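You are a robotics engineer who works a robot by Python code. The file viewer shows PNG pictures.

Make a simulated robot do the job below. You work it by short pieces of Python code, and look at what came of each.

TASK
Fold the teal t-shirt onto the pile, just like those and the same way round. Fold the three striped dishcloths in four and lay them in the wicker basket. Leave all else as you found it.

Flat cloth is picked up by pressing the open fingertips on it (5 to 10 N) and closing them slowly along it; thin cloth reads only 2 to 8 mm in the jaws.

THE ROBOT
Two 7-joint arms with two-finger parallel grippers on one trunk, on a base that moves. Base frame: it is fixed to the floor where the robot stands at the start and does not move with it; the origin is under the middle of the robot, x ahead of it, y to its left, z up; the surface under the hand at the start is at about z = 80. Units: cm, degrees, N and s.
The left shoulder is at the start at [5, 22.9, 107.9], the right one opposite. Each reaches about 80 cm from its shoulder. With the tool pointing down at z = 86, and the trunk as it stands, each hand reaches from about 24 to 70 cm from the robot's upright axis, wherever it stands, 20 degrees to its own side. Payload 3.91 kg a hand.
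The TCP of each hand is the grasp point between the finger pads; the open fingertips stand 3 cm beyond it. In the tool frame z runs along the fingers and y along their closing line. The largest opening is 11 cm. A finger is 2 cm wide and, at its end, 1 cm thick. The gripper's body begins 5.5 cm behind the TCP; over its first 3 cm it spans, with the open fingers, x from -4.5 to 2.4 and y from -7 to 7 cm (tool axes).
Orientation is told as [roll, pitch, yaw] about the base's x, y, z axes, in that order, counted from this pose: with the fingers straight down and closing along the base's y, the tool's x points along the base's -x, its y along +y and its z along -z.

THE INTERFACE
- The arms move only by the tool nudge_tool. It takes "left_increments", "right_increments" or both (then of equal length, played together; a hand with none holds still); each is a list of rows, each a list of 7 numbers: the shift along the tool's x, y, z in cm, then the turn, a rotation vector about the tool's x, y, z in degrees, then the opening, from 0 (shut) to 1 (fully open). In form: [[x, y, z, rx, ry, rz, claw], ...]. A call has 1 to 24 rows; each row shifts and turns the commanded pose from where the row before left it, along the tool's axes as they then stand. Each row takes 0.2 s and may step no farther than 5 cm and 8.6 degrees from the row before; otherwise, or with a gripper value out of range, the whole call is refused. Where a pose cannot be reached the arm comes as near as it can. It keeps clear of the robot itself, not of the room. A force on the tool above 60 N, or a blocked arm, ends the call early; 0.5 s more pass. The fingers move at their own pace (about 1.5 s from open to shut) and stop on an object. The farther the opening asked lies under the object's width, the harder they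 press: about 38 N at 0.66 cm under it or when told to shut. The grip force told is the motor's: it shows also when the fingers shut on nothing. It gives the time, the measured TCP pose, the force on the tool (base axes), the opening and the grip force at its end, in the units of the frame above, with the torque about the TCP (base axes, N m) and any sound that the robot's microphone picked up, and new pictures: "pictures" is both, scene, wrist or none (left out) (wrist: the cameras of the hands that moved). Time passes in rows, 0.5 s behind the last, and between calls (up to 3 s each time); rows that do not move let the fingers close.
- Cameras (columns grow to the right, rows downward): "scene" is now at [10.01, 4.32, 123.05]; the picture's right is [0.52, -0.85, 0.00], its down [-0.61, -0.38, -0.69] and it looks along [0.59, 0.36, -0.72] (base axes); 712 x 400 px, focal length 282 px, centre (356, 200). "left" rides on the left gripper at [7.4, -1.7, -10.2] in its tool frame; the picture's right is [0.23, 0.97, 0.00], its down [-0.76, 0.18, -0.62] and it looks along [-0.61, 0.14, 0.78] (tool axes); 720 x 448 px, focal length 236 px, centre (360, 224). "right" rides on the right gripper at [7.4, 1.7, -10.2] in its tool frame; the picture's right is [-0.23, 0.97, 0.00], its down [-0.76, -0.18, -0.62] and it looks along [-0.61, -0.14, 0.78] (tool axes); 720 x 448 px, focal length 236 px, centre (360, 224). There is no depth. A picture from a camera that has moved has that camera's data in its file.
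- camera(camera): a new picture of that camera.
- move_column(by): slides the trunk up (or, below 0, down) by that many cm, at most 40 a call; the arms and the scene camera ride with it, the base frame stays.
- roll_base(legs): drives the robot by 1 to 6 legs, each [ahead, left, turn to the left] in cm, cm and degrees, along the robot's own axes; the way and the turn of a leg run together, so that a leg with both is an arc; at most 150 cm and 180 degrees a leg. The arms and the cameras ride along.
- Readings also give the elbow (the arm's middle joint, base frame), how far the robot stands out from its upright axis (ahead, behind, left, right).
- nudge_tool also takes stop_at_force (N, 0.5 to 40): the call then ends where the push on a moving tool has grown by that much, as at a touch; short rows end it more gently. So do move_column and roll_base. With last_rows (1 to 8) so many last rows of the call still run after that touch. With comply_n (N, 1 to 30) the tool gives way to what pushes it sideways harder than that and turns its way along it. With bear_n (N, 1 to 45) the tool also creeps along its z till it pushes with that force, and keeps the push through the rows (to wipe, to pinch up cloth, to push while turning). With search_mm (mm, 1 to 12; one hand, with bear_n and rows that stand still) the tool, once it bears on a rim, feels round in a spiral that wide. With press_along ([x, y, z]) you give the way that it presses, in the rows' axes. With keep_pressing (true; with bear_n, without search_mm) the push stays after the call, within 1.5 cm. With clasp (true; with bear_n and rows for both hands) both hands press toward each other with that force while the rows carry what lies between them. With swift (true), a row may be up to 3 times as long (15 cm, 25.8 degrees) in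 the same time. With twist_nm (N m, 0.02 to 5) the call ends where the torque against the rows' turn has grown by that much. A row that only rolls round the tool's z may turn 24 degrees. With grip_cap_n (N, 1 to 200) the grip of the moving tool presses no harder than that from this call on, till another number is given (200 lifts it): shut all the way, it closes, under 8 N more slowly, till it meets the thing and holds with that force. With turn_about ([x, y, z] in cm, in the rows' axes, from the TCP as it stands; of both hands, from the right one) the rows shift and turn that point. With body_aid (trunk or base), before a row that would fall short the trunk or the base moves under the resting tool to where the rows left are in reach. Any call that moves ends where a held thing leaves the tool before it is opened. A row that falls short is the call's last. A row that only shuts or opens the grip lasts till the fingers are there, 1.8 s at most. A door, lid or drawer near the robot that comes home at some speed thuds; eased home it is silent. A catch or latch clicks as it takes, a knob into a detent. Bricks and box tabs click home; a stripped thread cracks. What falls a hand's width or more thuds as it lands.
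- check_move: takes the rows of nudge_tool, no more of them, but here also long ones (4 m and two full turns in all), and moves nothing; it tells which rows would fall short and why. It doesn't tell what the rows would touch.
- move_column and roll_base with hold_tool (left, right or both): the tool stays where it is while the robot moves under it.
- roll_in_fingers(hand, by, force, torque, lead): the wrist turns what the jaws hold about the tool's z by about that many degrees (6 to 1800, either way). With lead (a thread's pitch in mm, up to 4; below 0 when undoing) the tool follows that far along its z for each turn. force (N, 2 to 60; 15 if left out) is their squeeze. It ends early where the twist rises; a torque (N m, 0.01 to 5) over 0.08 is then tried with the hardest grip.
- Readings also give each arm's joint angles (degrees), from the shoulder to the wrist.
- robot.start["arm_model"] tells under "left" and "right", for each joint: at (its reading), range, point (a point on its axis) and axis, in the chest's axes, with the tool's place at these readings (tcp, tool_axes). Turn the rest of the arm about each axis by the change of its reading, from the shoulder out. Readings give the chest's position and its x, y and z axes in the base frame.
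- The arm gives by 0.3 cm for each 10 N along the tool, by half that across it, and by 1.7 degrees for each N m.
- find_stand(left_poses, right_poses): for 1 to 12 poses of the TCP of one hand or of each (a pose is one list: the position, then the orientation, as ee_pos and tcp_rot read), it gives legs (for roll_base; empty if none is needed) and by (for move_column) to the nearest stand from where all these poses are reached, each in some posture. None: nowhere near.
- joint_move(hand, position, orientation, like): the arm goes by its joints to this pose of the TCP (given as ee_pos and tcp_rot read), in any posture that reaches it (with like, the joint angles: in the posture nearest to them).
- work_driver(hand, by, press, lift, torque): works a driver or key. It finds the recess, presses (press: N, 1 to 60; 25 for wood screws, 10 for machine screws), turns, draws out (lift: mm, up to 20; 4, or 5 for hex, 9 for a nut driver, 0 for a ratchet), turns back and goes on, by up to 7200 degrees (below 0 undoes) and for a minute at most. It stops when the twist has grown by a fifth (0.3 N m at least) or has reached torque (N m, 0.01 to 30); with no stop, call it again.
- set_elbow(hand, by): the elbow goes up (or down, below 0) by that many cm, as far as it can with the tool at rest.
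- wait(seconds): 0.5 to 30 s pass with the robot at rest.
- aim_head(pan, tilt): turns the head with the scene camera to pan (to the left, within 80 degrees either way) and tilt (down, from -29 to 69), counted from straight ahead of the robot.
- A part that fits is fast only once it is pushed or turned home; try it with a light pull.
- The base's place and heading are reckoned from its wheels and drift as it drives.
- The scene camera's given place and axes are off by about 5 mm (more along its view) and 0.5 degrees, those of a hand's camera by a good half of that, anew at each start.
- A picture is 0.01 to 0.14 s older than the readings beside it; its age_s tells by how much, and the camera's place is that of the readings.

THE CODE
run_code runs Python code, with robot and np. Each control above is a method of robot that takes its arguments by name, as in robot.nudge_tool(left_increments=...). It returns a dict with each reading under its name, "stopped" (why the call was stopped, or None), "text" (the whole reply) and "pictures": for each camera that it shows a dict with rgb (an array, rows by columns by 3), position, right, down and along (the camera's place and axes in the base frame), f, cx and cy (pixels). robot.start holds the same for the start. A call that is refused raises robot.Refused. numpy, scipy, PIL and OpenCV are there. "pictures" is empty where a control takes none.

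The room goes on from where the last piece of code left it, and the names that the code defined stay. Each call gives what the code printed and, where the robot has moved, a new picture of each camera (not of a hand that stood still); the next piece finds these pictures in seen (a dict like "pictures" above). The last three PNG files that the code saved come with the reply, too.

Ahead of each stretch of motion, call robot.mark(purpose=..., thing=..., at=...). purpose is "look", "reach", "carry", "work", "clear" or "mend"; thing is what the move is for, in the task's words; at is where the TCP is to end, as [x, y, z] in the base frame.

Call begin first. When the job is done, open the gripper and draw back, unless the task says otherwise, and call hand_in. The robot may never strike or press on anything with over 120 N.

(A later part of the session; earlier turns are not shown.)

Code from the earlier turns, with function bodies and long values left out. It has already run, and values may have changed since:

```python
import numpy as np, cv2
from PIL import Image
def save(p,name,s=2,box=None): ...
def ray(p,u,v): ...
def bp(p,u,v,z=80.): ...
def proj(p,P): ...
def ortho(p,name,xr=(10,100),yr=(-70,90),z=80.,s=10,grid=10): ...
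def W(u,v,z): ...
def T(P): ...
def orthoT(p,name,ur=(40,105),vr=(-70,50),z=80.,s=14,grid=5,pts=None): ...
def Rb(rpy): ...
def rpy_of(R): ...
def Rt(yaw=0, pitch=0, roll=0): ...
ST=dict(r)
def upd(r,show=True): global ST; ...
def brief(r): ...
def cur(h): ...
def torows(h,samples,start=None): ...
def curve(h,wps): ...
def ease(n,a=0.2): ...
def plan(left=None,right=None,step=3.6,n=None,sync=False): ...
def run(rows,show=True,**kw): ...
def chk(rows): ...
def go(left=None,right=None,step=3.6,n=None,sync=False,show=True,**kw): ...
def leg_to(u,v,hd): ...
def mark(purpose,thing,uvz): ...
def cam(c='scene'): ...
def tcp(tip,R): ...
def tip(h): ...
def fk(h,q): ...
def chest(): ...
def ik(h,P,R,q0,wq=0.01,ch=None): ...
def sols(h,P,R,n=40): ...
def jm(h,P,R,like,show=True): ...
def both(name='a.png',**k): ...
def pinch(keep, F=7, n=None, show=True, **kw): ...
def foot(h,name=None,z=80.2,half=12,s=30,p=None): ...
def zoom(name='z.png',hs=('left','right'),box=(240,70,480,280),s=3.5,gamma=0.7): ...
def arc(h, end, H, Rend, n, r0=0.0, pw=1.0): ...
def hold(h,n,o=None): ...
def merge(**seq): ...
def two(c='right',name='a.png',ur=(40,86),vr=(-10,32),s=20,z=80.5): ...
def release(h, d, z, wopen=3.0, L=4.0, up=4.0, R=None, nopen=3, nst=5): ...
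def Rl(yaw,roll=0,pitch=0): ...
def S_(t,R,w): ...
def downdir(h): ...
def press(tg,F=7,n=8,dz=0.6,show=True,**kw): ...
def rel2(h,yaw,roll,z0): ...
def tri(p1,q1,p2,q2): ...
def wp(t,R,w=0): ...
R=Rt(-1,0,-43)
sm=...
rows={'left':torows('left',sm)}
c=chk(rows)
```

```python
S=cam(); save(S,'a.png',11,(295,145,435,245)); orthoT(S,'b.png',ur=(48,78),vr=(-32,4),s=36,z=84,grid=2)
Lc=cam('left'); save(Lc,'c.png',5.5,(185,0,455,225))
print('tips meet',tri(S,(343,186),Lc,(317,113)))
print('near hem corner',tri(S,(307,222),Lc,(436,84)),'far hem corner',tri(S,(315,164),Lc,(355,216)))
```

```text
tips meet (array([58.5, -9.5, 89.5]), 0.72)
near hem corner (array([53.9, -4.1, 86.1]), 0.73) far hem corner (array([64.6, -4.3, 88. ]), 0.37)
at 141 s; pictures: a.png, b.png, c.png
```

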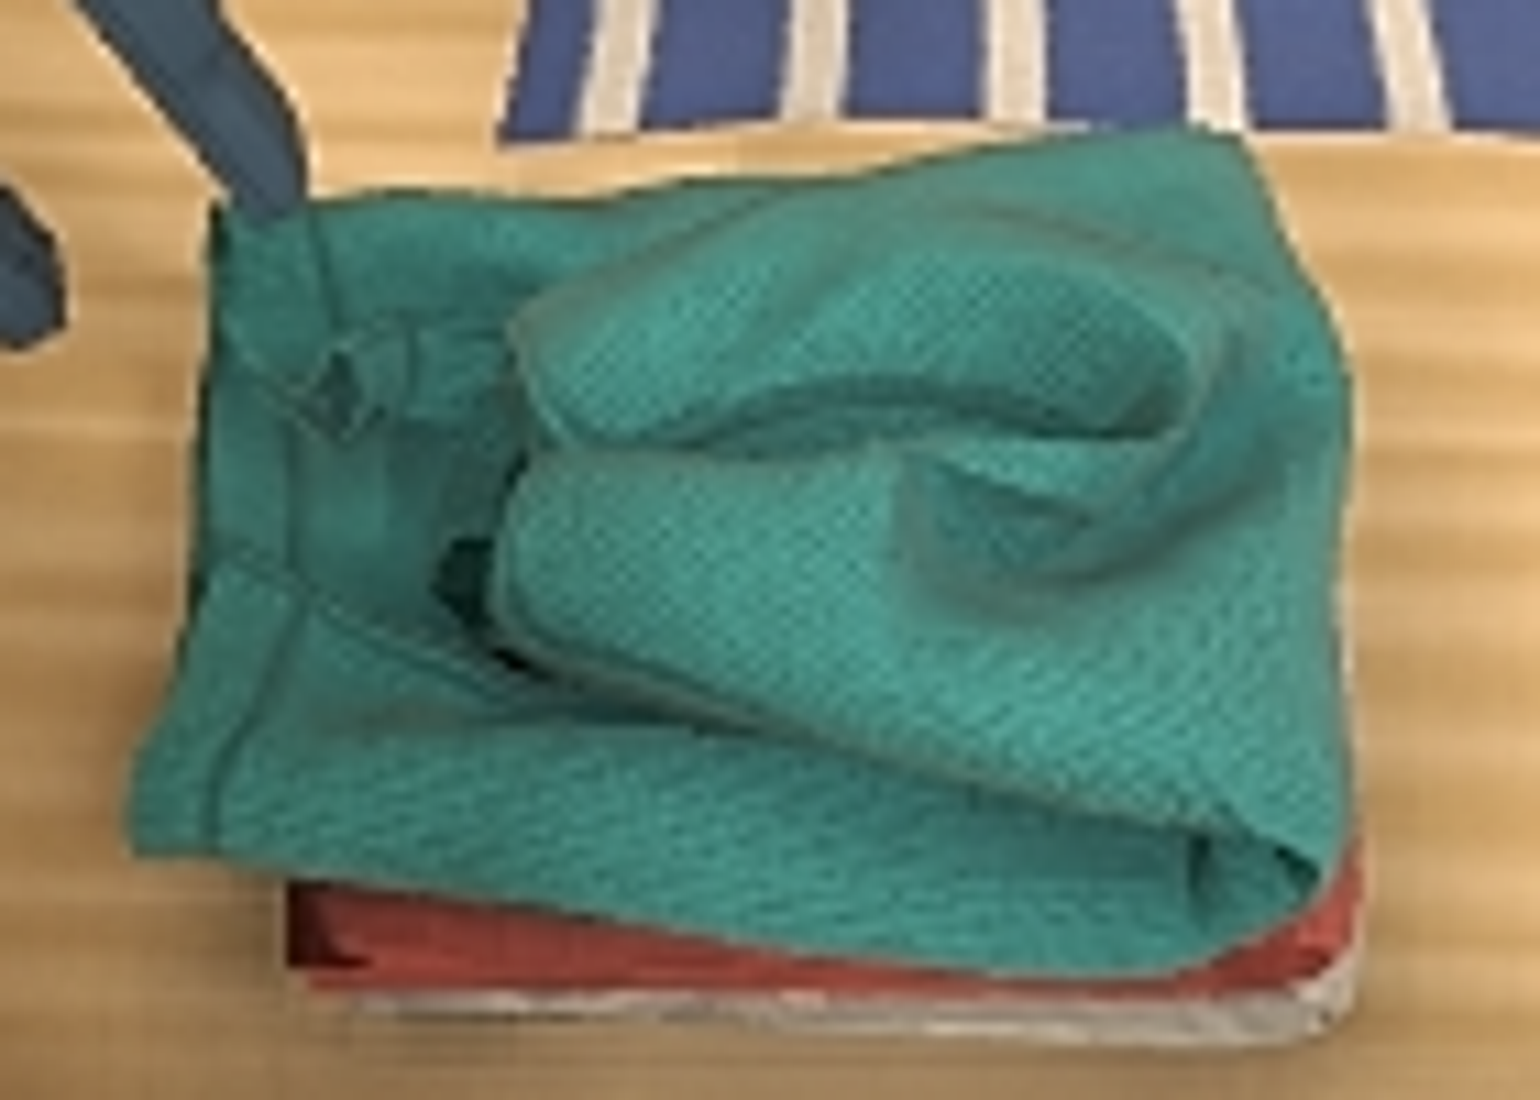

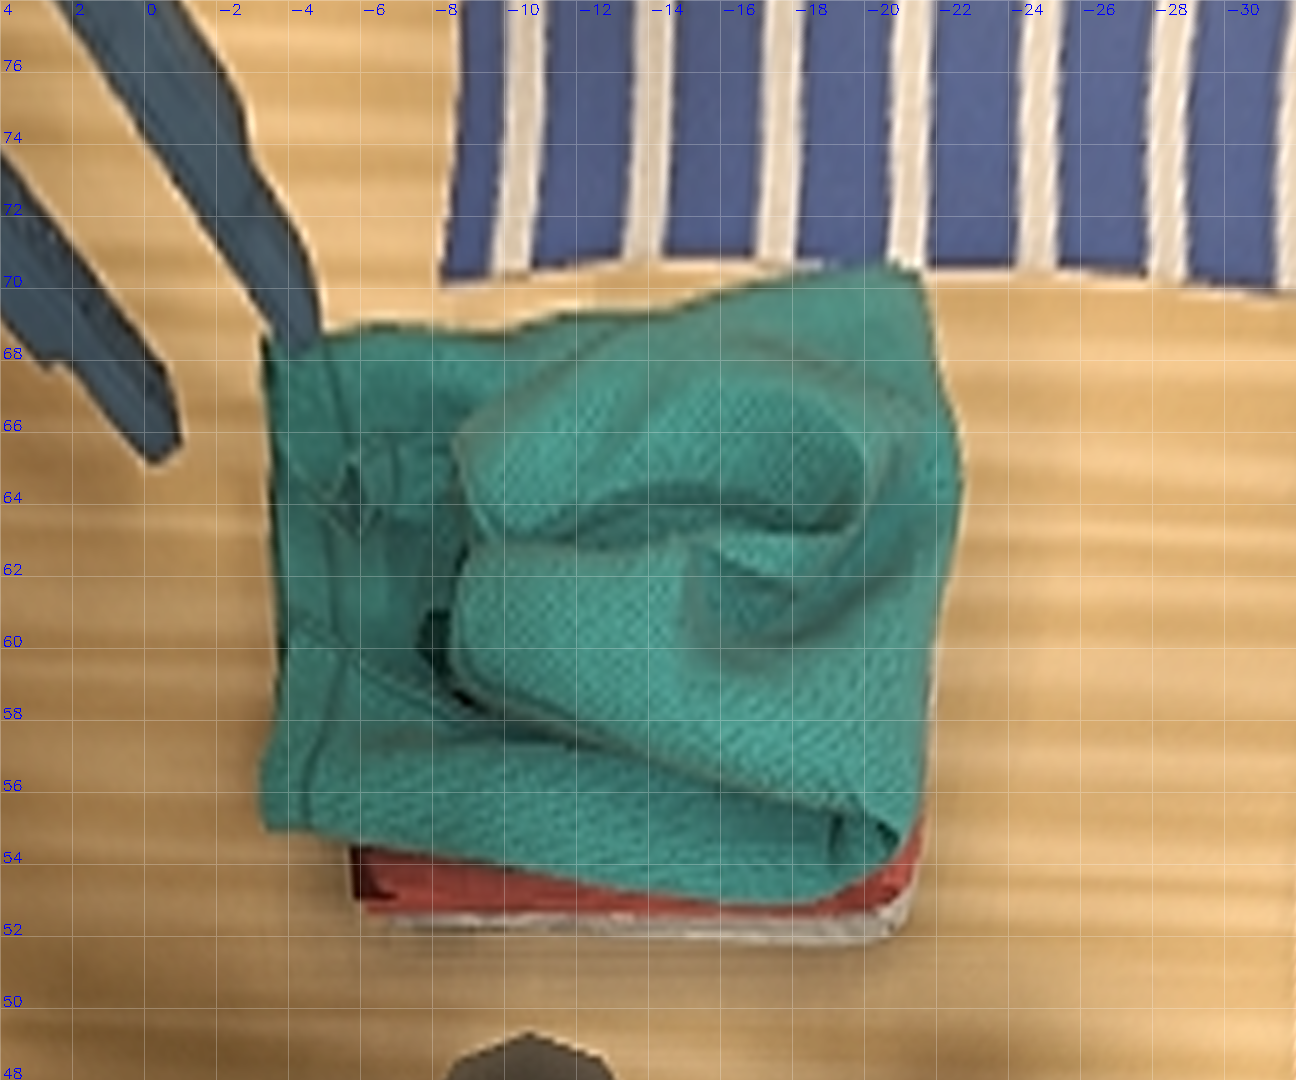

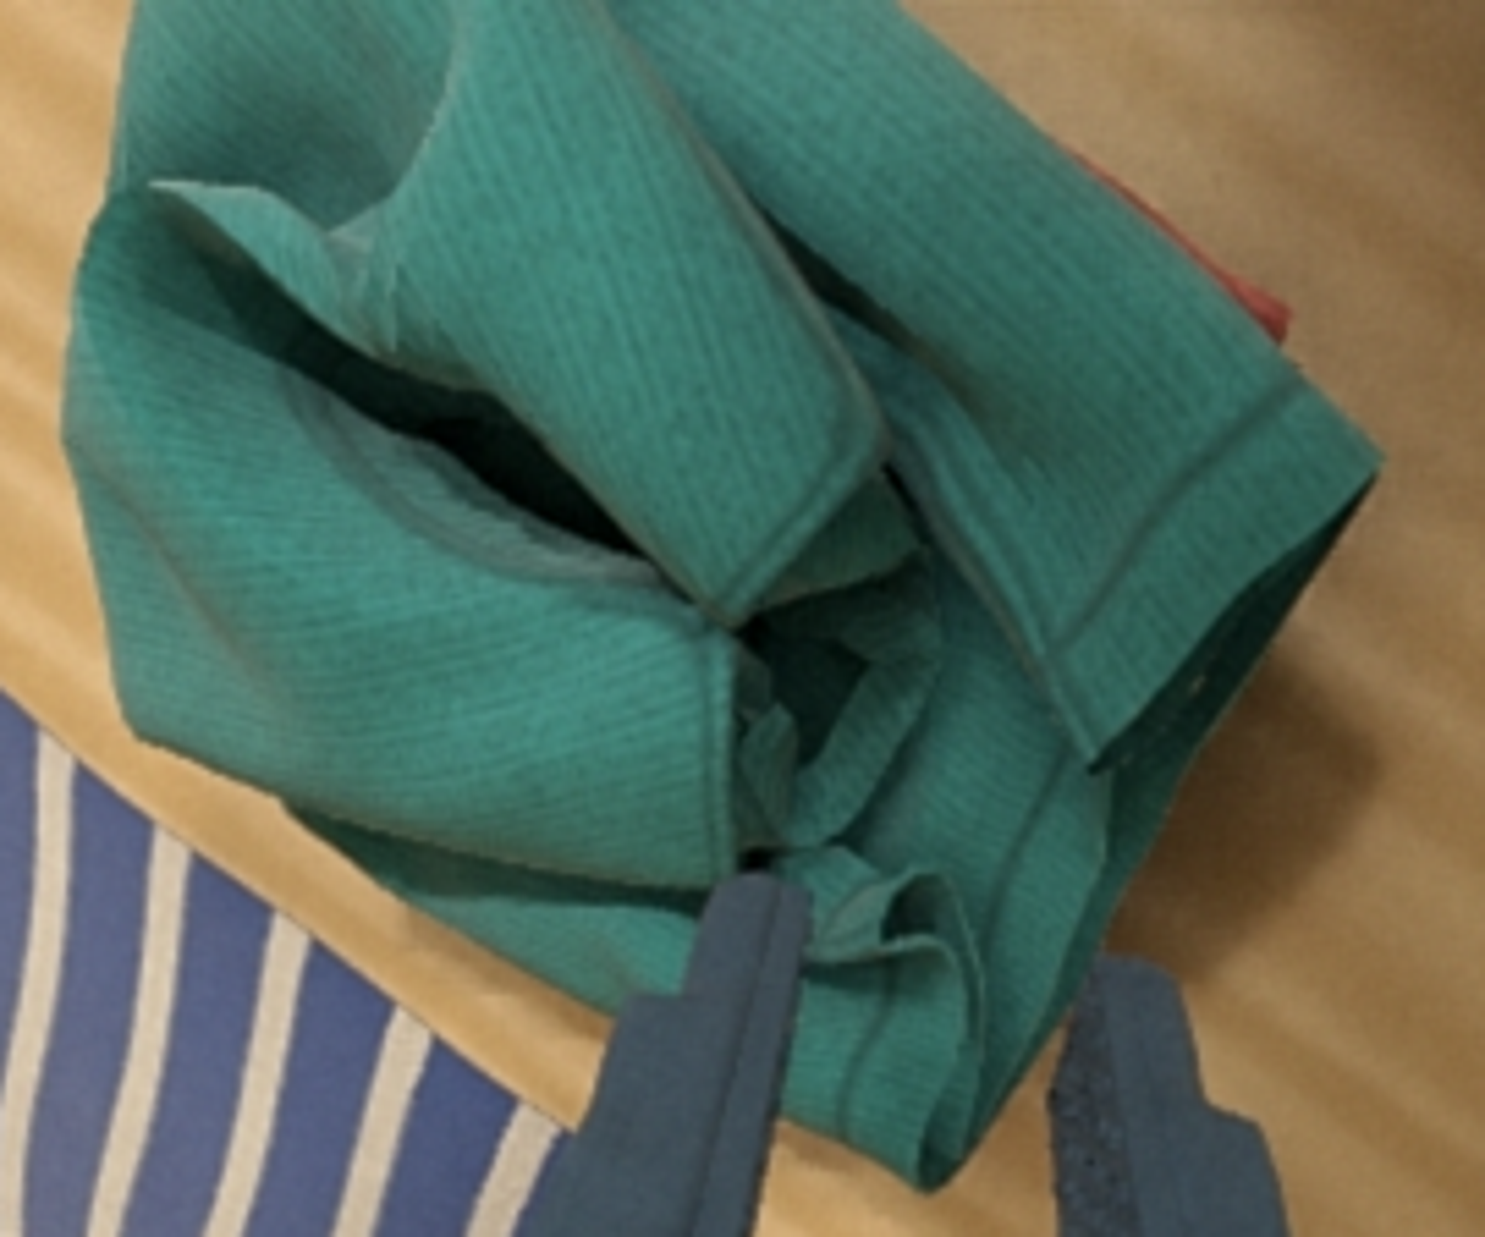

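```python
print('far sh outer',tri(S,(341.8,175),Lc,(316.8,160.9)),'tip far',tri(S,(346,185),Lc,(318,113)),'near sh outer',tri(S,(340.5,200.5),Lc,(345.9,81.8)))
print('blue corner',tri(S,(340.7,158),Lc,(290,207)),'blue r corner',tri(S,(465.5,159.5),Lc,(170.5,112.5)),'red cloth corner',tri(S,(467.5,168),Lc,(172,97)))
print(np.round(T(bp(S,465.5,159.5,80.1)),2),np.round(T(bp(Lc,170.5,112.5,80.1)),2),np.round(T(bp(S,467.5,168,80.1)),2),np.round(T(bp(Lc,172,97,80.1)),2))
def drawf(h,p=None,s=6,box=(280,130,440,260)):
    p=p or cam(h); P,R=cur(h); w=ST[h+'_gripper_width']
    im=np.ascontiguousarray(cv2.resize(p['rgb'][box[1]:box[3],box[0]:box[2]],None,fx=s,fy=s,interpolation=cv2.INTER_CUBIC))
    for sg in(1,-1):
        for z in(3,0):
            q=proj(p,np.array([P+R@np.array([x,sg*y,z]) for x,y in((-1,w/2),(1,w/2),(1,w/2+1),(-1,w/2+1))]))
            cv2.polylines(im,[((q-np.array(box[:2]))*s).astype(np.int32)],True,(255,255,0),1)
    return im
Image.fromarray(np.hstack([drawf('left',s=5),drawf('right',s=5)])).save('a.png')
```

```text
far sh outer (array([62.2, -9.1, 88. ]), 0.67) tip far (array([58.8, -9.9, 89.2]), 0.26) near sh outer (array([56.3, -9.1, 88.4]), 0.34)
blue corner (array([65.6, -8.9, 89.6]), 1.88) blue r corner (array([ 71.6, -33.7,  82.5]), 0.28) red cloth corner (array([ 69.6, -33.7,  82.2]), 0.38)
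[ 73.92 -34.93  80.1 ] [ 73.75 -37.37  80.1 ] [ 71.37 -34.75  80.1 ] [ 71.3  -36.98  80.1 ]
at 141 s; pictures: a.png
```

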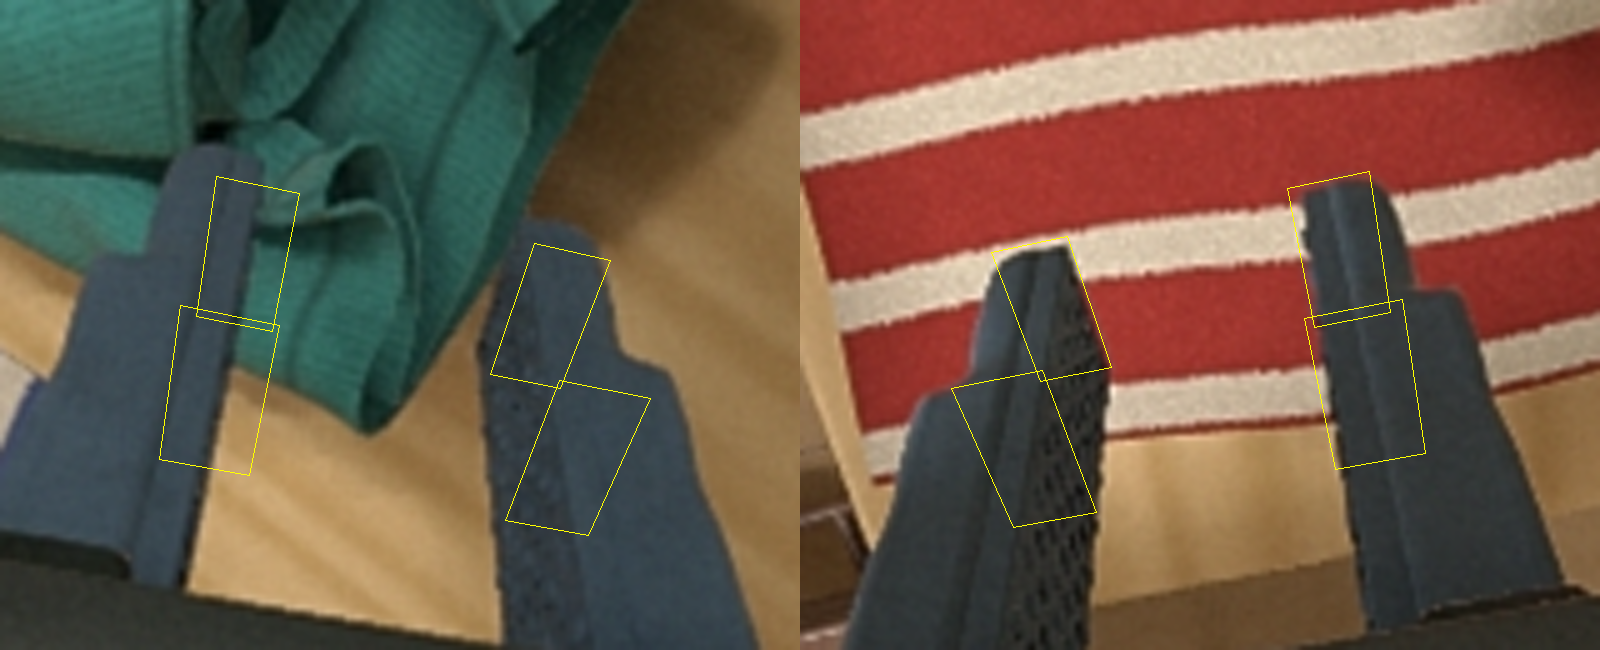

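```python
OFF={'left':(-5,-6),'right':(1.5,1),'scene':(0,0)}
def cam(c='scene'):
    p=dict(robot.camera(camera=c)['pictures'][c]); p['cx']+=OFF[c][0]; p['cy']+=OFF[c][1]; return p
Lc=cam('left')
print('far sh outer',tri(S,(341.8,175),Lc,(316.8,160.9)),'tip far',tri(S,(346,185),Lc,(318,113)),'near sh outer',tri(S,(340.5,200.5),Lc,(345.9,81.8)))
print('blue r corner',tri(S,(465.5,159.5),Lc,(170.5,112.5)),'red cloth corner',tri(S,(467.5,168),Lc,(172,97)))
print('near hem corner',tri(S,(307,222),Lc,(436,84)),'far hem corner',tri(S,(315,164),Lc,(355,216)),'near flap corner',tri(S,(315.5,196),Lc,(384,140)))
print(np.round(T(bp(Lc,170.5,112.5,80.1)),2),np.round(T(bp(Lc,172,97,80.1)),2))
```

```text
far sh outer (array([63. , -9. , 87.1]), 0.5) tip far (array([59.2, -9.8, 88.5]), 0.07) near sh outer (array([56.7, -9. , 87.8]), 0.1)
blue r corner (array([ 72.8, -34.3,  81.4]), 0.35) red cloth corner (array([ 70.7, -34.3,  81.1]), 0.43)
near hem corner (array([54.1, -3.8, 85.6]), 0.37) far hem corner (array([65.9, -4. , 86.6]), 0.12) near flap corner (array([58.7, -4.9, 86.5]), 0.49)
[ 74.13 -36.38  80.1 ] [ 71.65 -36.03  80.1 ]
at 141 s; pictures: none, as the robot has not moved
```

```python
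Lprev=Lc
R=Rt(0,0,-44)
rows=plan(left=[wp((61.3,-7.6,90.2),R,3.4)],n=4)
mark('mend','teal t-shirt, far shoulder',tcp((61.3,-7.6,90.2),R))
run(rows); print(tip('left')); Lc=cam('left'); Image.fromarray(drawf('left',Lc,s=5.5,box=(215,20,485,245))).save('a.png')
```

```text
t 141.8 stopped None
  left uvz [61.32 -5.49 92.33] rot [-44.5   0.1   0.2] F [-0.3  0.1  0.4] w 3.26 gf 0.1 elb [ 45.  33. 104.] q [  79.   48.  -81.  111.  -73.   55. -125.]
  right uvz [ 53.79 -54.75  96.91] rot [  3.3  14.9 -89.3] F [ 0.2  0.  -0.4] w 2.77 gf 0.0 elb [ 24. -65. 108.] q [100.  94. -86. 108. -73.  96. -73.]
  base uv [ 18.7 -11.5] hd 14.5 chest z 108.26
  > left joints allow a turn about the tool's z of: [50.0, -350.0]
[61.3273716  -7.59132457 90.19025191]
at 142 s; pictures: scene, left, a.png
```

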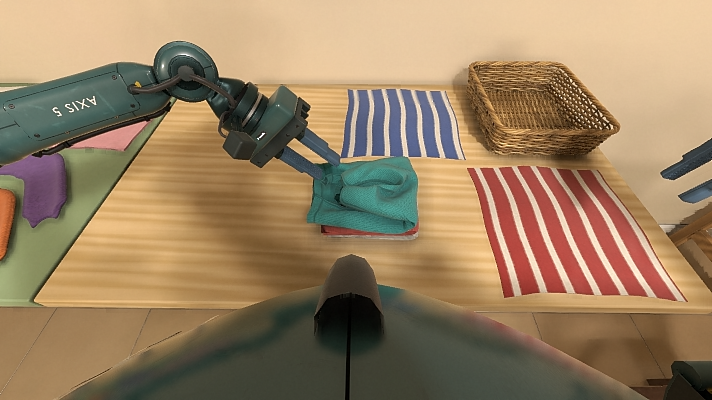

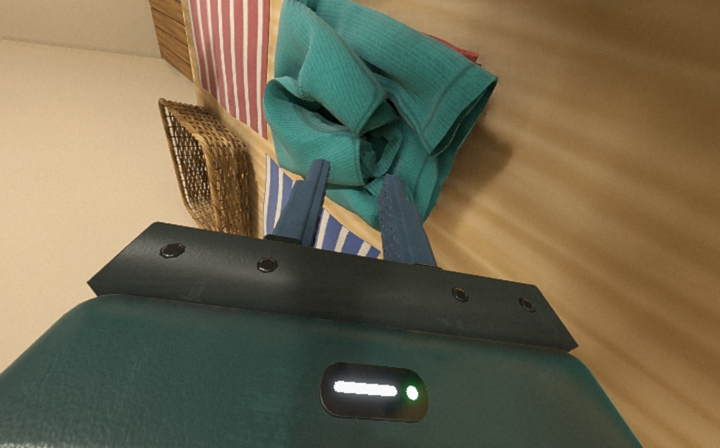

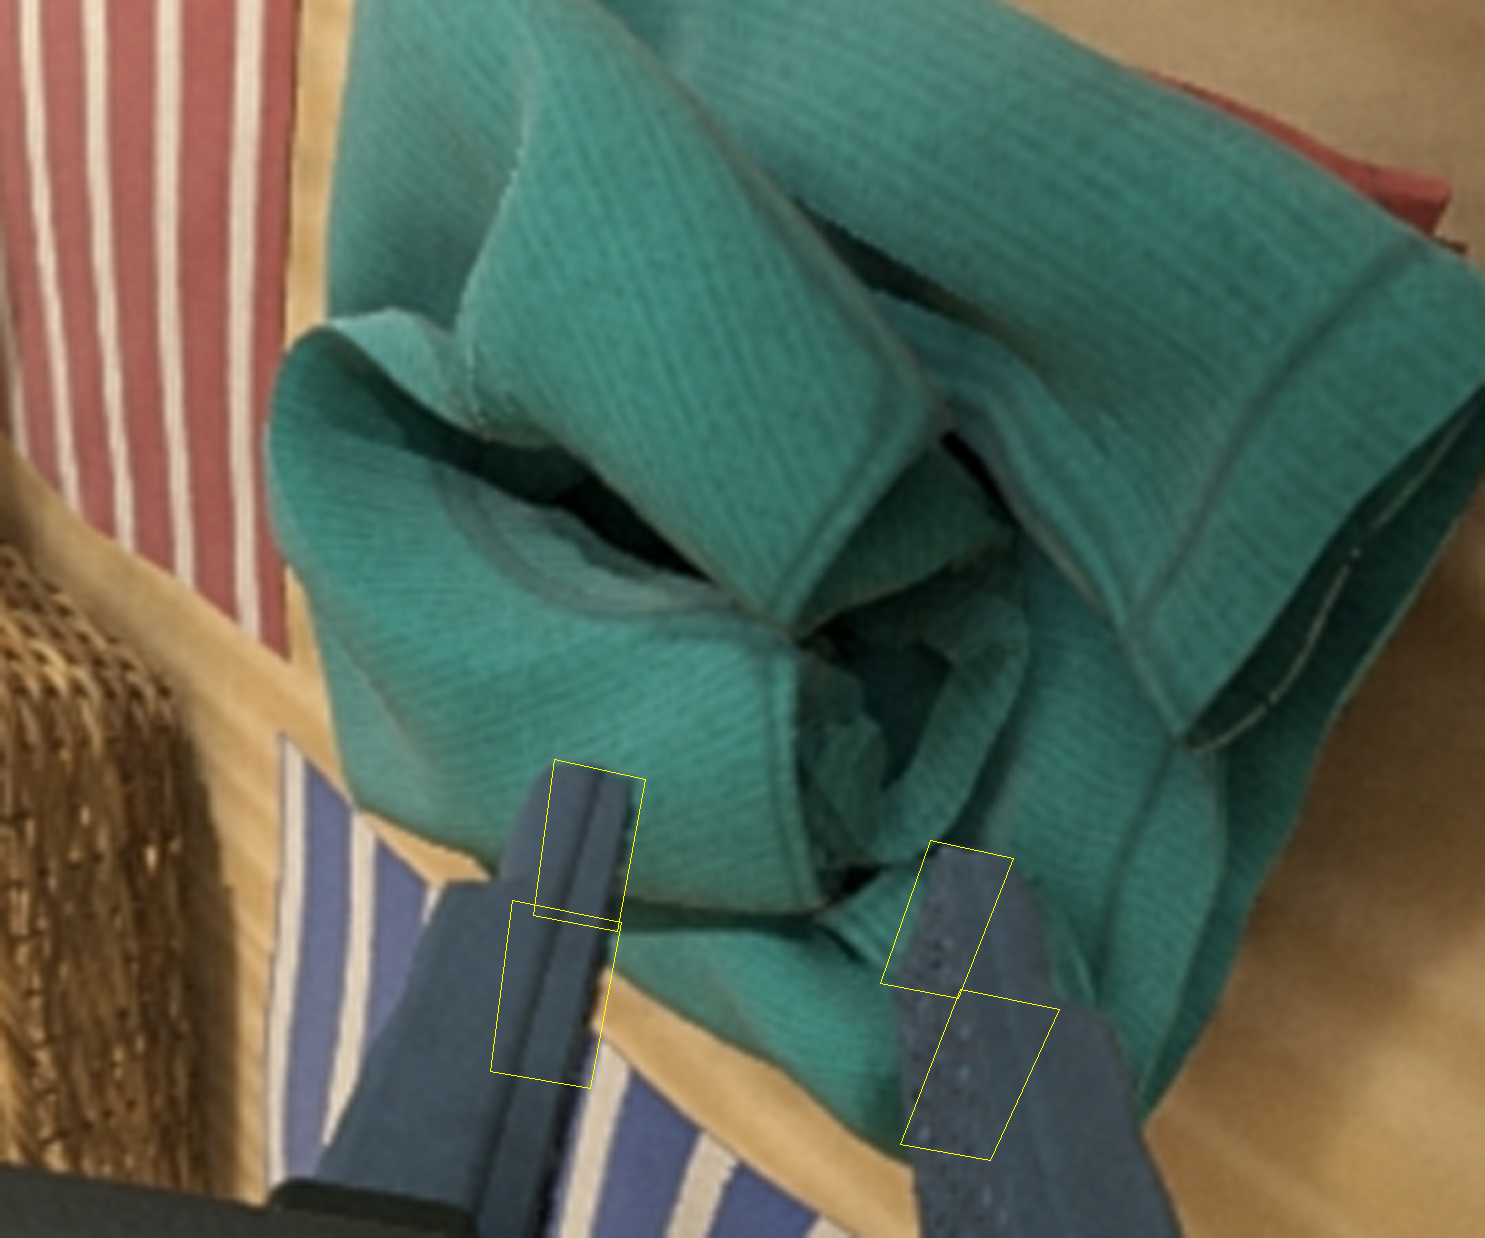

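```python
for n,a,b in(('near crease',(318,113.5),(358.6,135.5)),('far outer',(316.8,160.9),(363.5,184.5)),('near armhole',(345.9,81.8),(386,94.5)),('near flap corner',(384,140),(430.5,156.5)),('near hem corner',(436,84),(498,78))):
    print(n,tri(Lprev,a,Lc,b))
S=cam(); print(tri(S,(341.8,175),Lc,(363.5,184.5)),tri(S,(344,186),Lc,(358.6,135.5)))
P,R=cur('left')
for sg in(1,-1): print(proj(S,P+R@np.array([0,sg*2.1,3])))
save(S,'a.png',12,(280,135,380,215))
```

```text
near crease (array([ 59.6, -10.2,  87.7]), 0.09)
far outer (array([63.7, -9.5, 86.4]), 0.07)
near armhole (array([56.7, -9.4, 87.1]), 0.15)
near flap corner (array([58.9, -5.1, 86.6]), 0.06)
near hem corner (array([54.2, -4.1, 85.1]), 0.08)
(array([63.1, -8.9, 87. ]), 0.39) (array([59.2, -9.5, 88.5]), 0.26)
[323.94052878 174.41826245]
[341.45487151 161.40983804]
at 142 s; pictures: a.png
```

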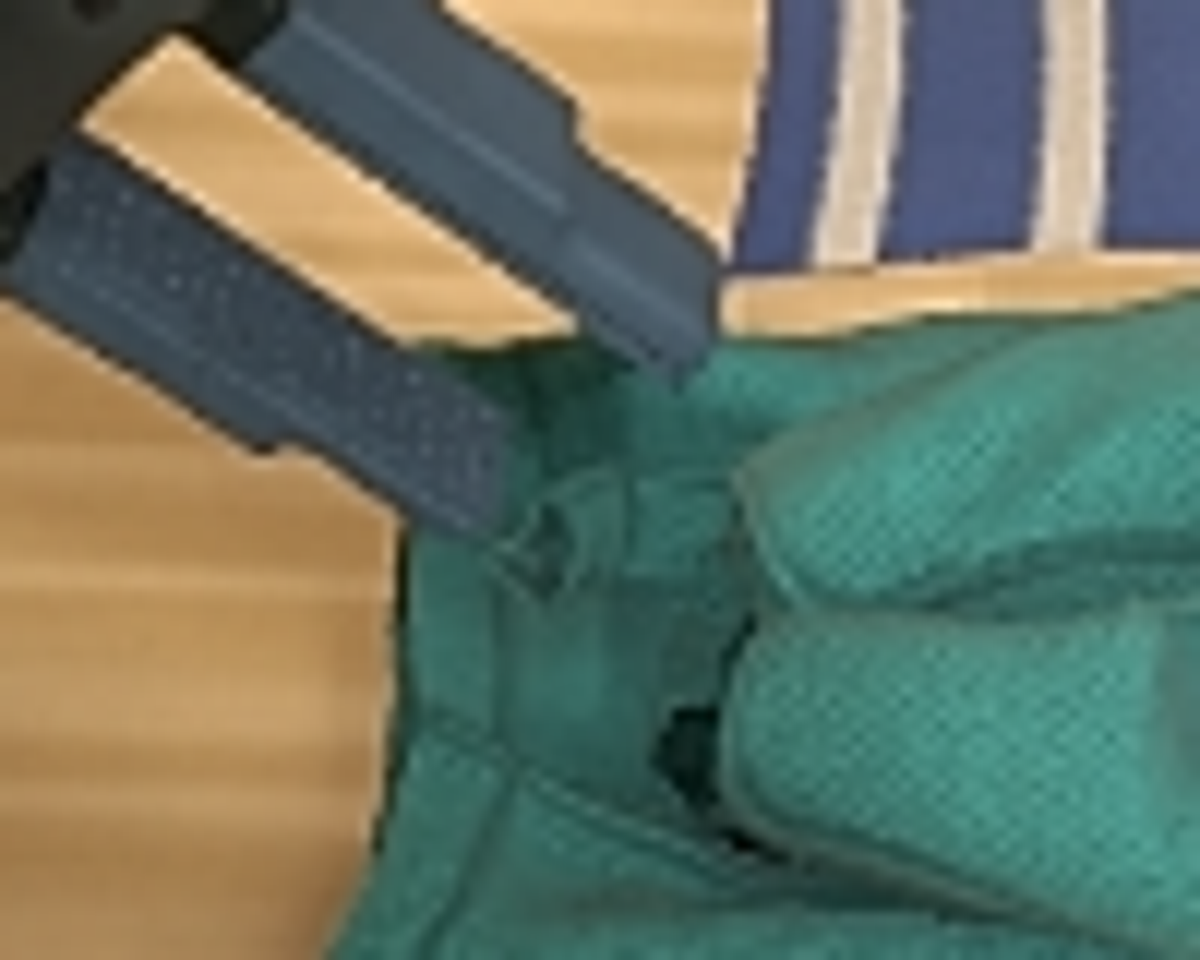

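```python
R=Rt(0,0,-44)
rows=plan(left=[wp((61.5,-11.6,86.8),R,3.4)],n=6)
rows['left']+=[[0,0,0,0,0,0,o] for o in(0.2,0.1,0,0)]
mark('mend','teal t-shirt, far shoulder',tcp((61.5,-11.6,86.8),R))
run(rows); print(tip('left')); Image.fromarray(drawf('left',s=5,box=(215,0,485,225))).save('a.png'); save(cam(),'b.png',8,(285,135,435,245))
```

```text
t 145.1 stopped None
  left uvz [61.48 -9.54 88.92] rot [-43.9   0.1   0.1] F [-0.   0.2  0.4] w 0.37 gf 38.0 elb [ 48.  30. 103.] q [  78.   41.  -86.  108.  -79.   50. -121.]
  right uvz [ 53.8  -54.76  96.9 ] rot [  3.3  14.9 -89.3] F [ 0.1  0.1 -0.3] w 2.77 gf 0.2 elb [ 24. -65. 108.] q [100.  94. -86. 108. -73.  96. -73.]
  base uv [ 18.7 -11.5] hd 14.5 chest z 108.23
  > left joints allow a turn about the tool's z of: [50.0, -360.0]
[ 61.47898211 -11.61662757  86.75834996]
at 145 s; pictures: scene, left, a.png, b.png
```

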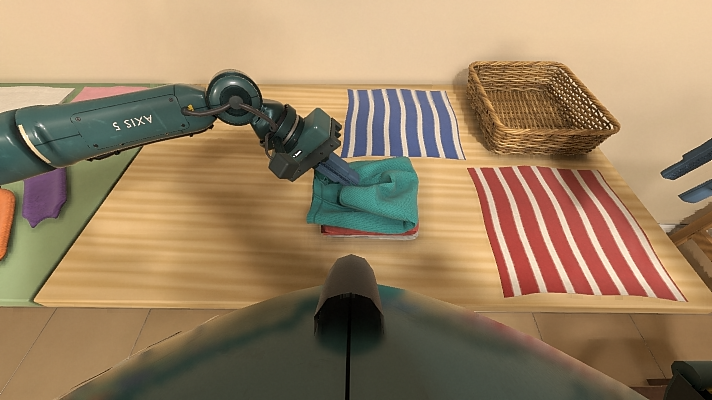

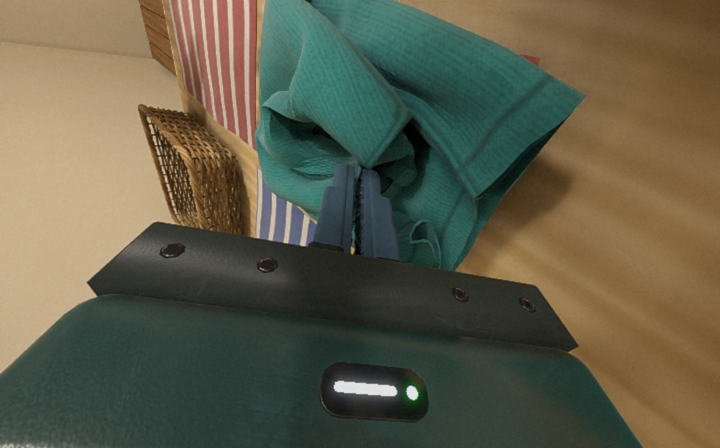

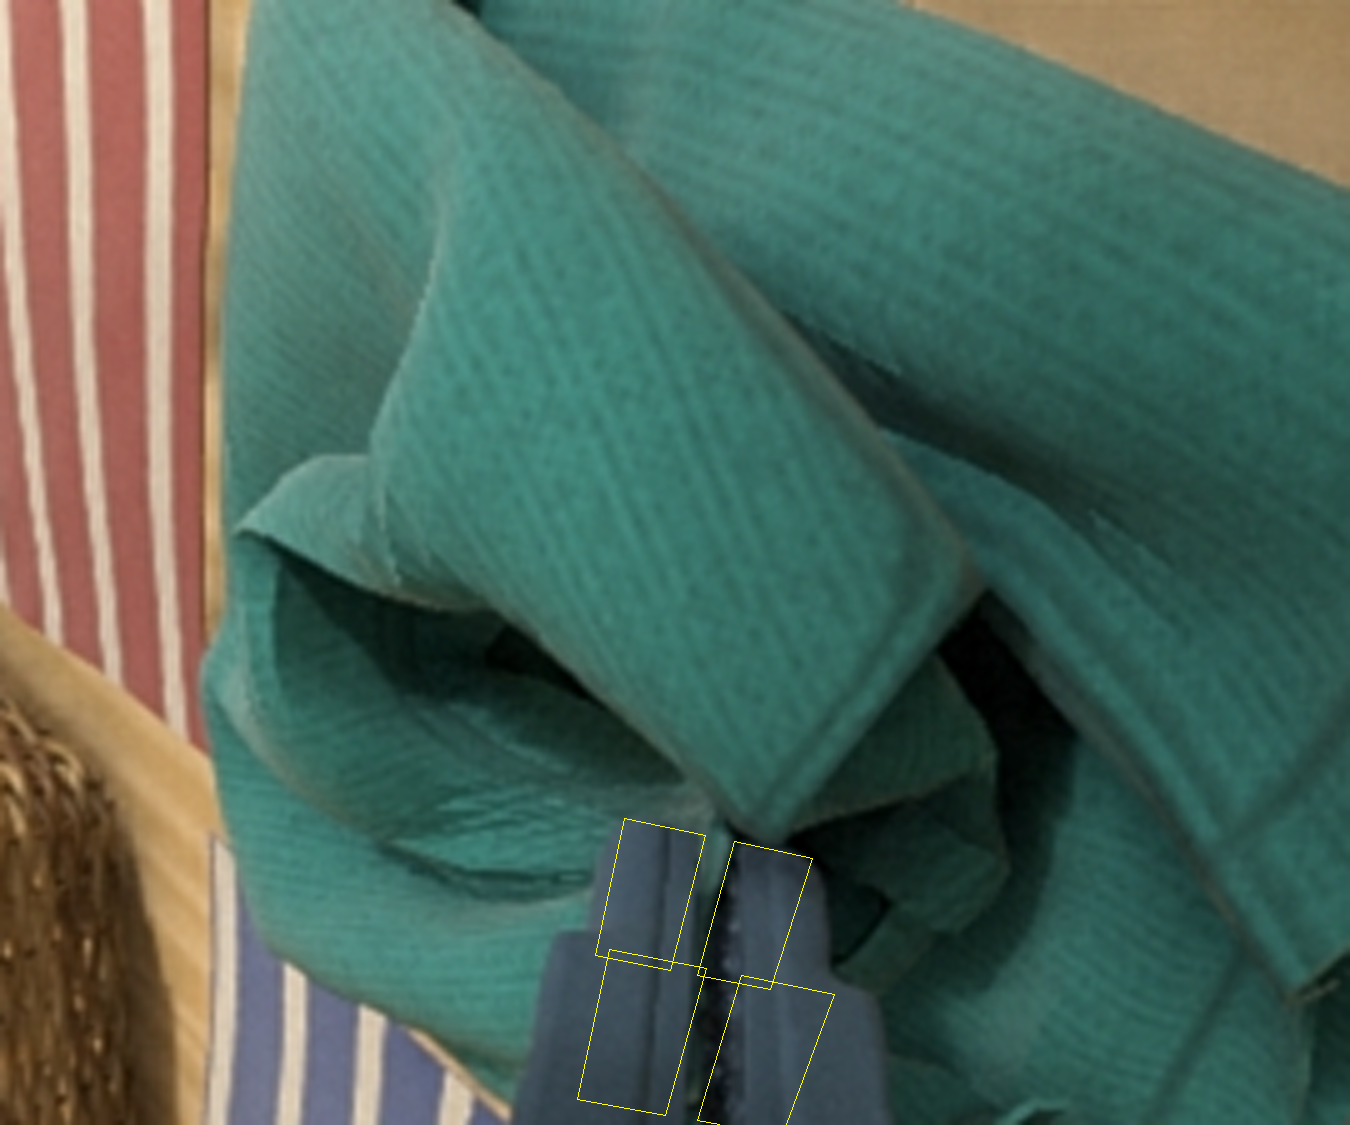

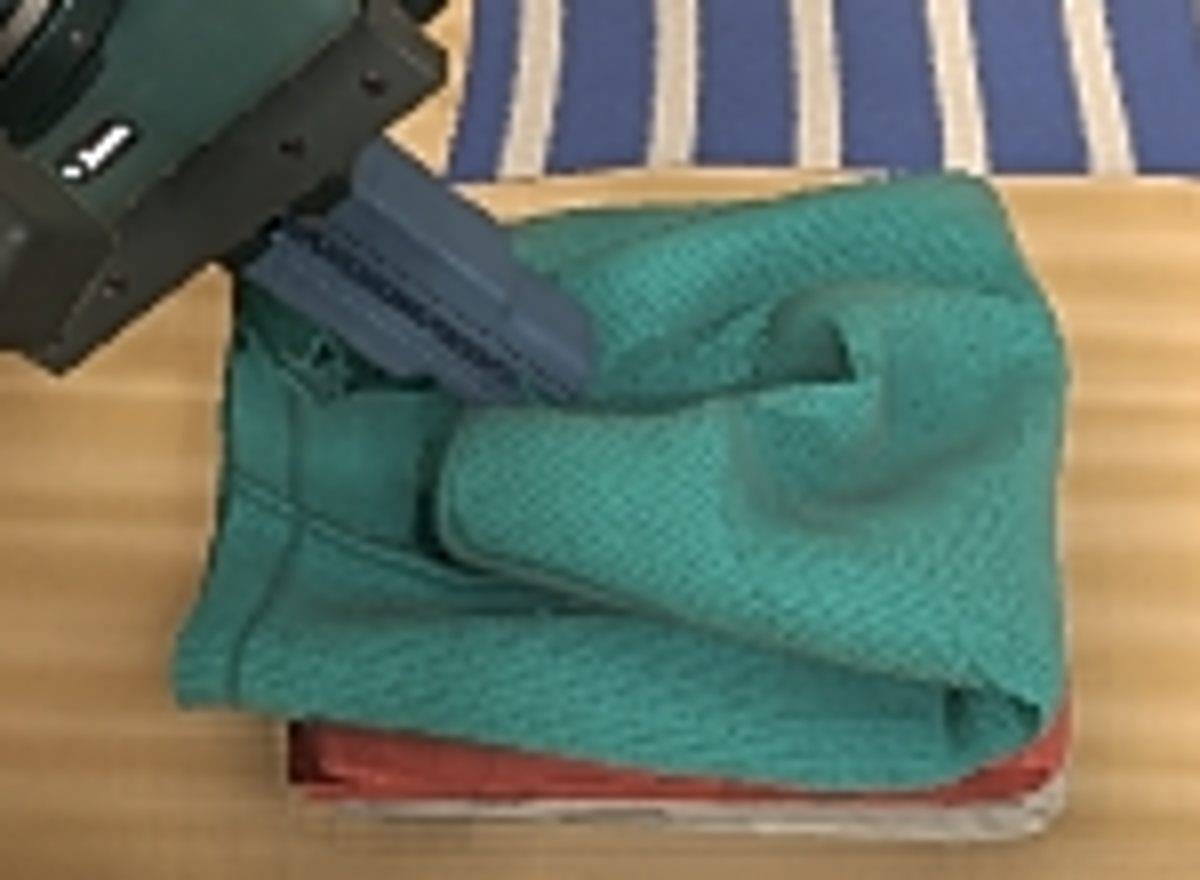

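```python
R=Rt(0,0,-44)
rows=plan(left=[wp((62.8,-10.6,88.6),R),wp((65.8,-8.2,88.8),R),wp((66.8,-7.4,87.6),R)],n=10)
mark('mend','teal t-shirt, far shoulder',tcp((66.8,-7.4,87.6),R))
run(rows); print(tip('left')); Image.fromarray(drawf('left',s=5,box=(215,0,485,225))).save('a.png'); save(cam(),'b.png',8,(285,135,435,245))
```

```text
t 147.6 stopped None
  left uvz [66.79 -5.4  89.79] rot [-43.8  -0.1  -0.3] F [-0.4 -0.2  0.3] w 0.37 gf 37.8 elb [ 47.  31. 103.] q [  77.   42.  -81.   97.  -70.   57. -135.]
  right uvz [ 53.79 -54.76  96.89] rot [  3.3  14.9 -89.3] F [ 0.2  0.  -0.1] w 2.77 gf 0.2 elb [ 24. -65. 108.] q [100.  94. -86. 108. -73.  96. -73.]
  base uv [ 18.7 -11.5] hd 14.5 chest z 108.23
  > left joints allow a turn about the tool's z of: [40.0, -350.0]
[66.78094453 -7.47424803 87.62472261]
at 148 s; pictures: scene, left, a.png, b.png
```

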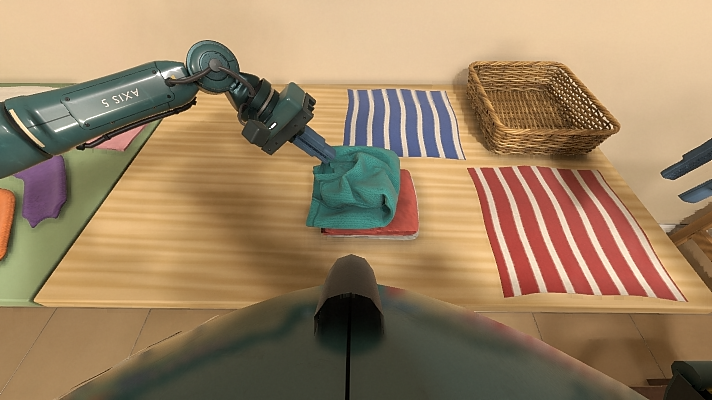

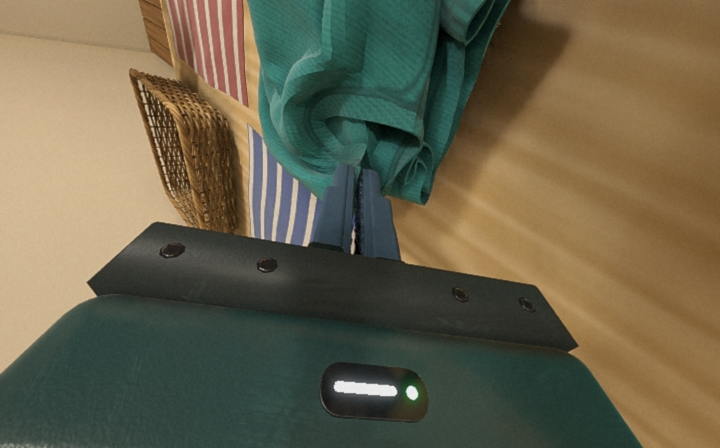

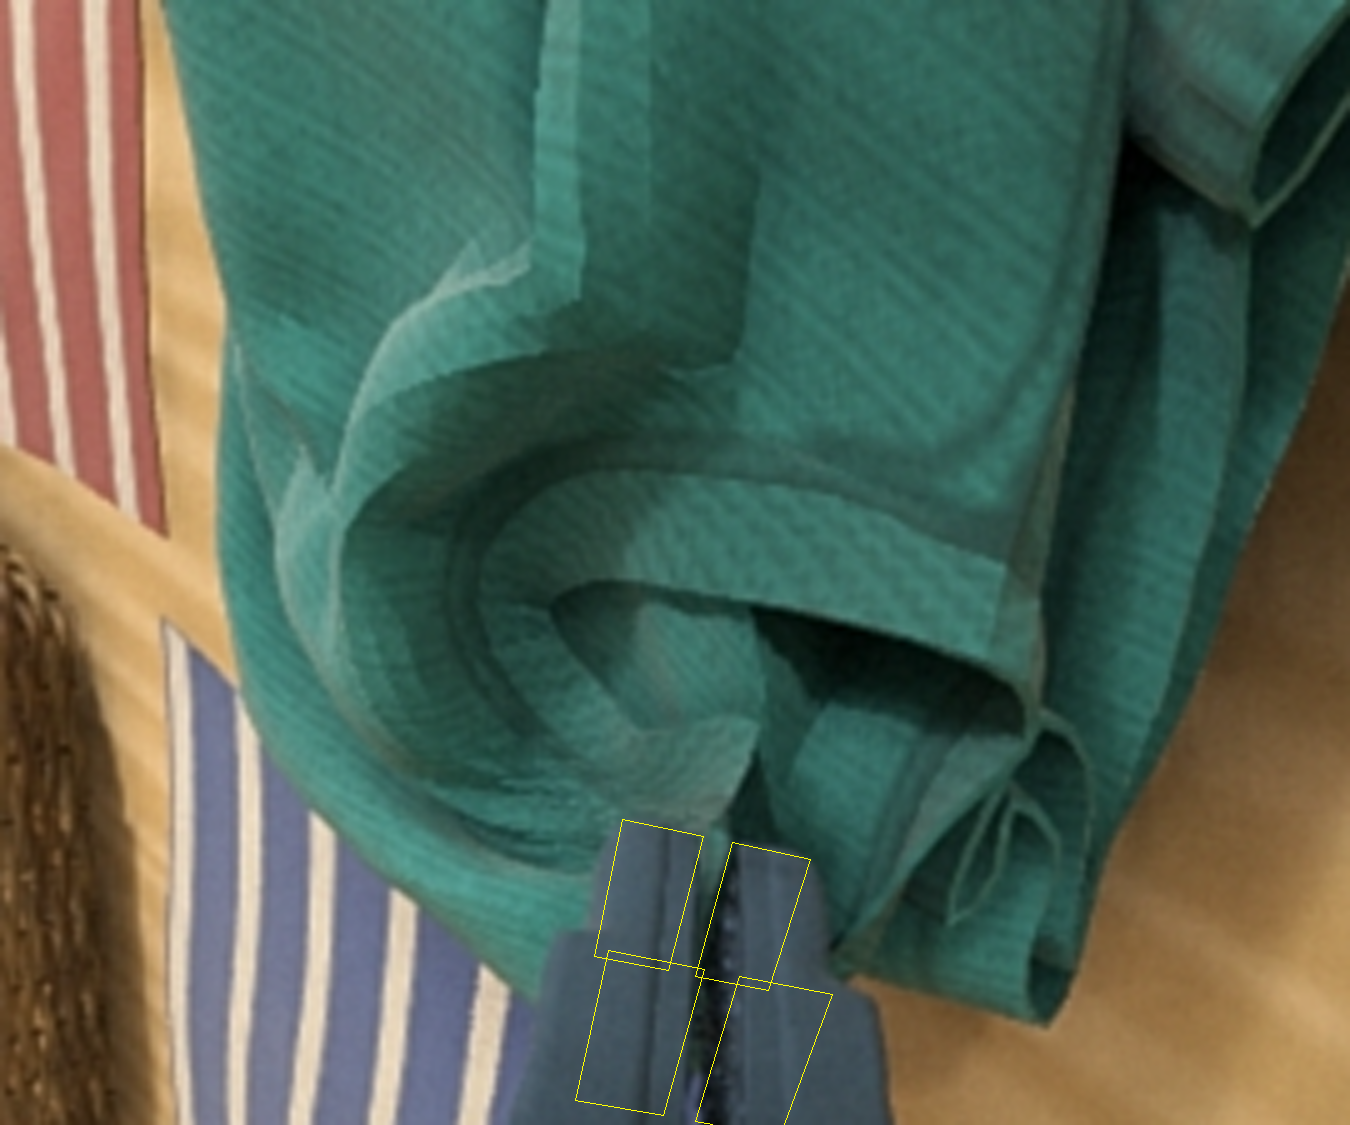

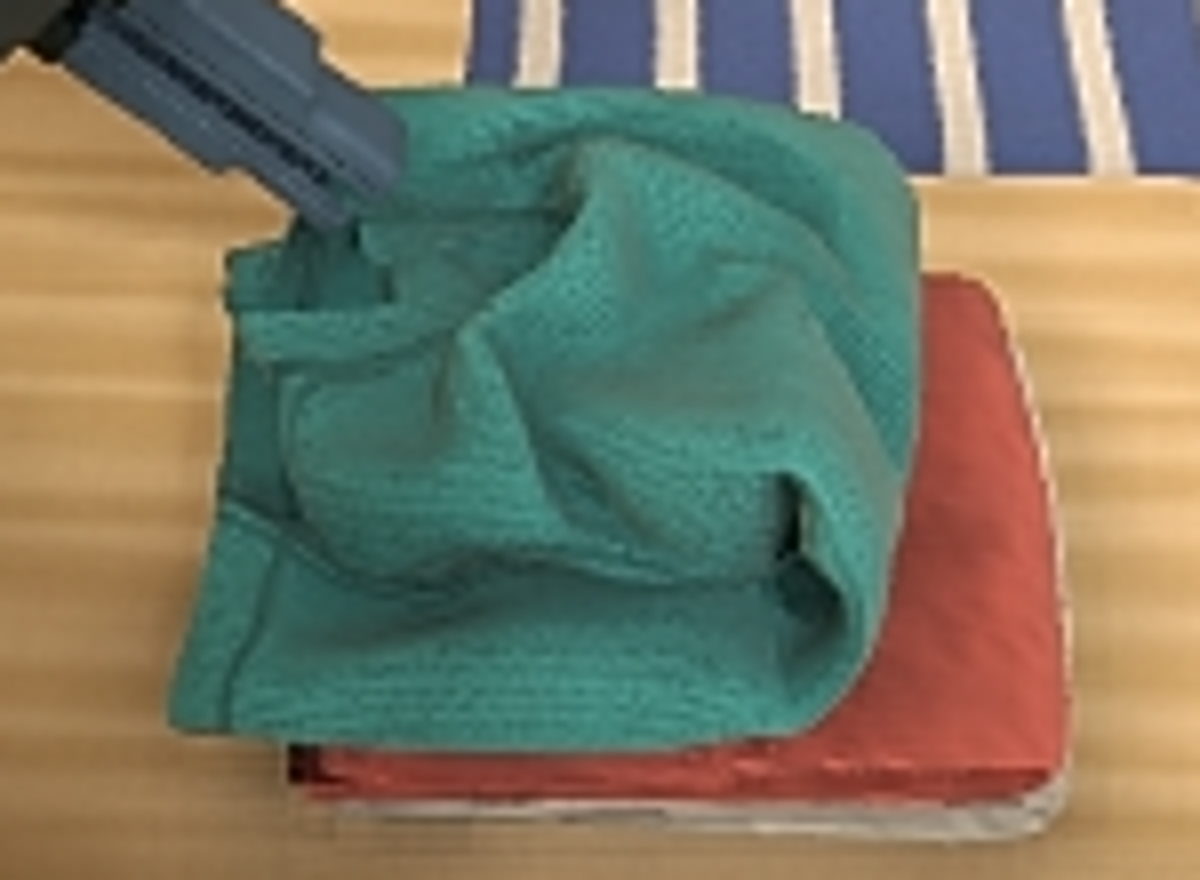

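```python
S=cam(); Lc=cam('left')
print('near tip',tri(S,(315.5,175.5),Lc,(422,141)))
for q in((321,181),(321.5,192),(323,200),(331,207),(340,208.5)):
    print(q,[np.round(T(bp(S,*q,z))[:2],1) for z in(86,88)])
save(Lc,'a.png',4.5,(230,0,530,220)); orthoT(S,'b.png',ur=(48,78),vr=(-28,4),s=34,z=87,grid=2)
```

```text
near tip (array([62.8, -4.5, 87. ]), 0.23)
(321, 181) [array([62.3, -5.3]), array([60.5, -5.6])]
(321.5, 192) [array([59.8, -5.6]), array([58.2, -5.9])]
(323, 200) [array([58.1, -5.9]), array([56.5, -6.2])]
(331, 207) [array([56.7, -7.3]), array([55.2, -7.6])]
(340, 208.5) [array([56.4, -8.8]), array([54.9, -9. ])]
at 148 s; pictures: a.png, b.png
```

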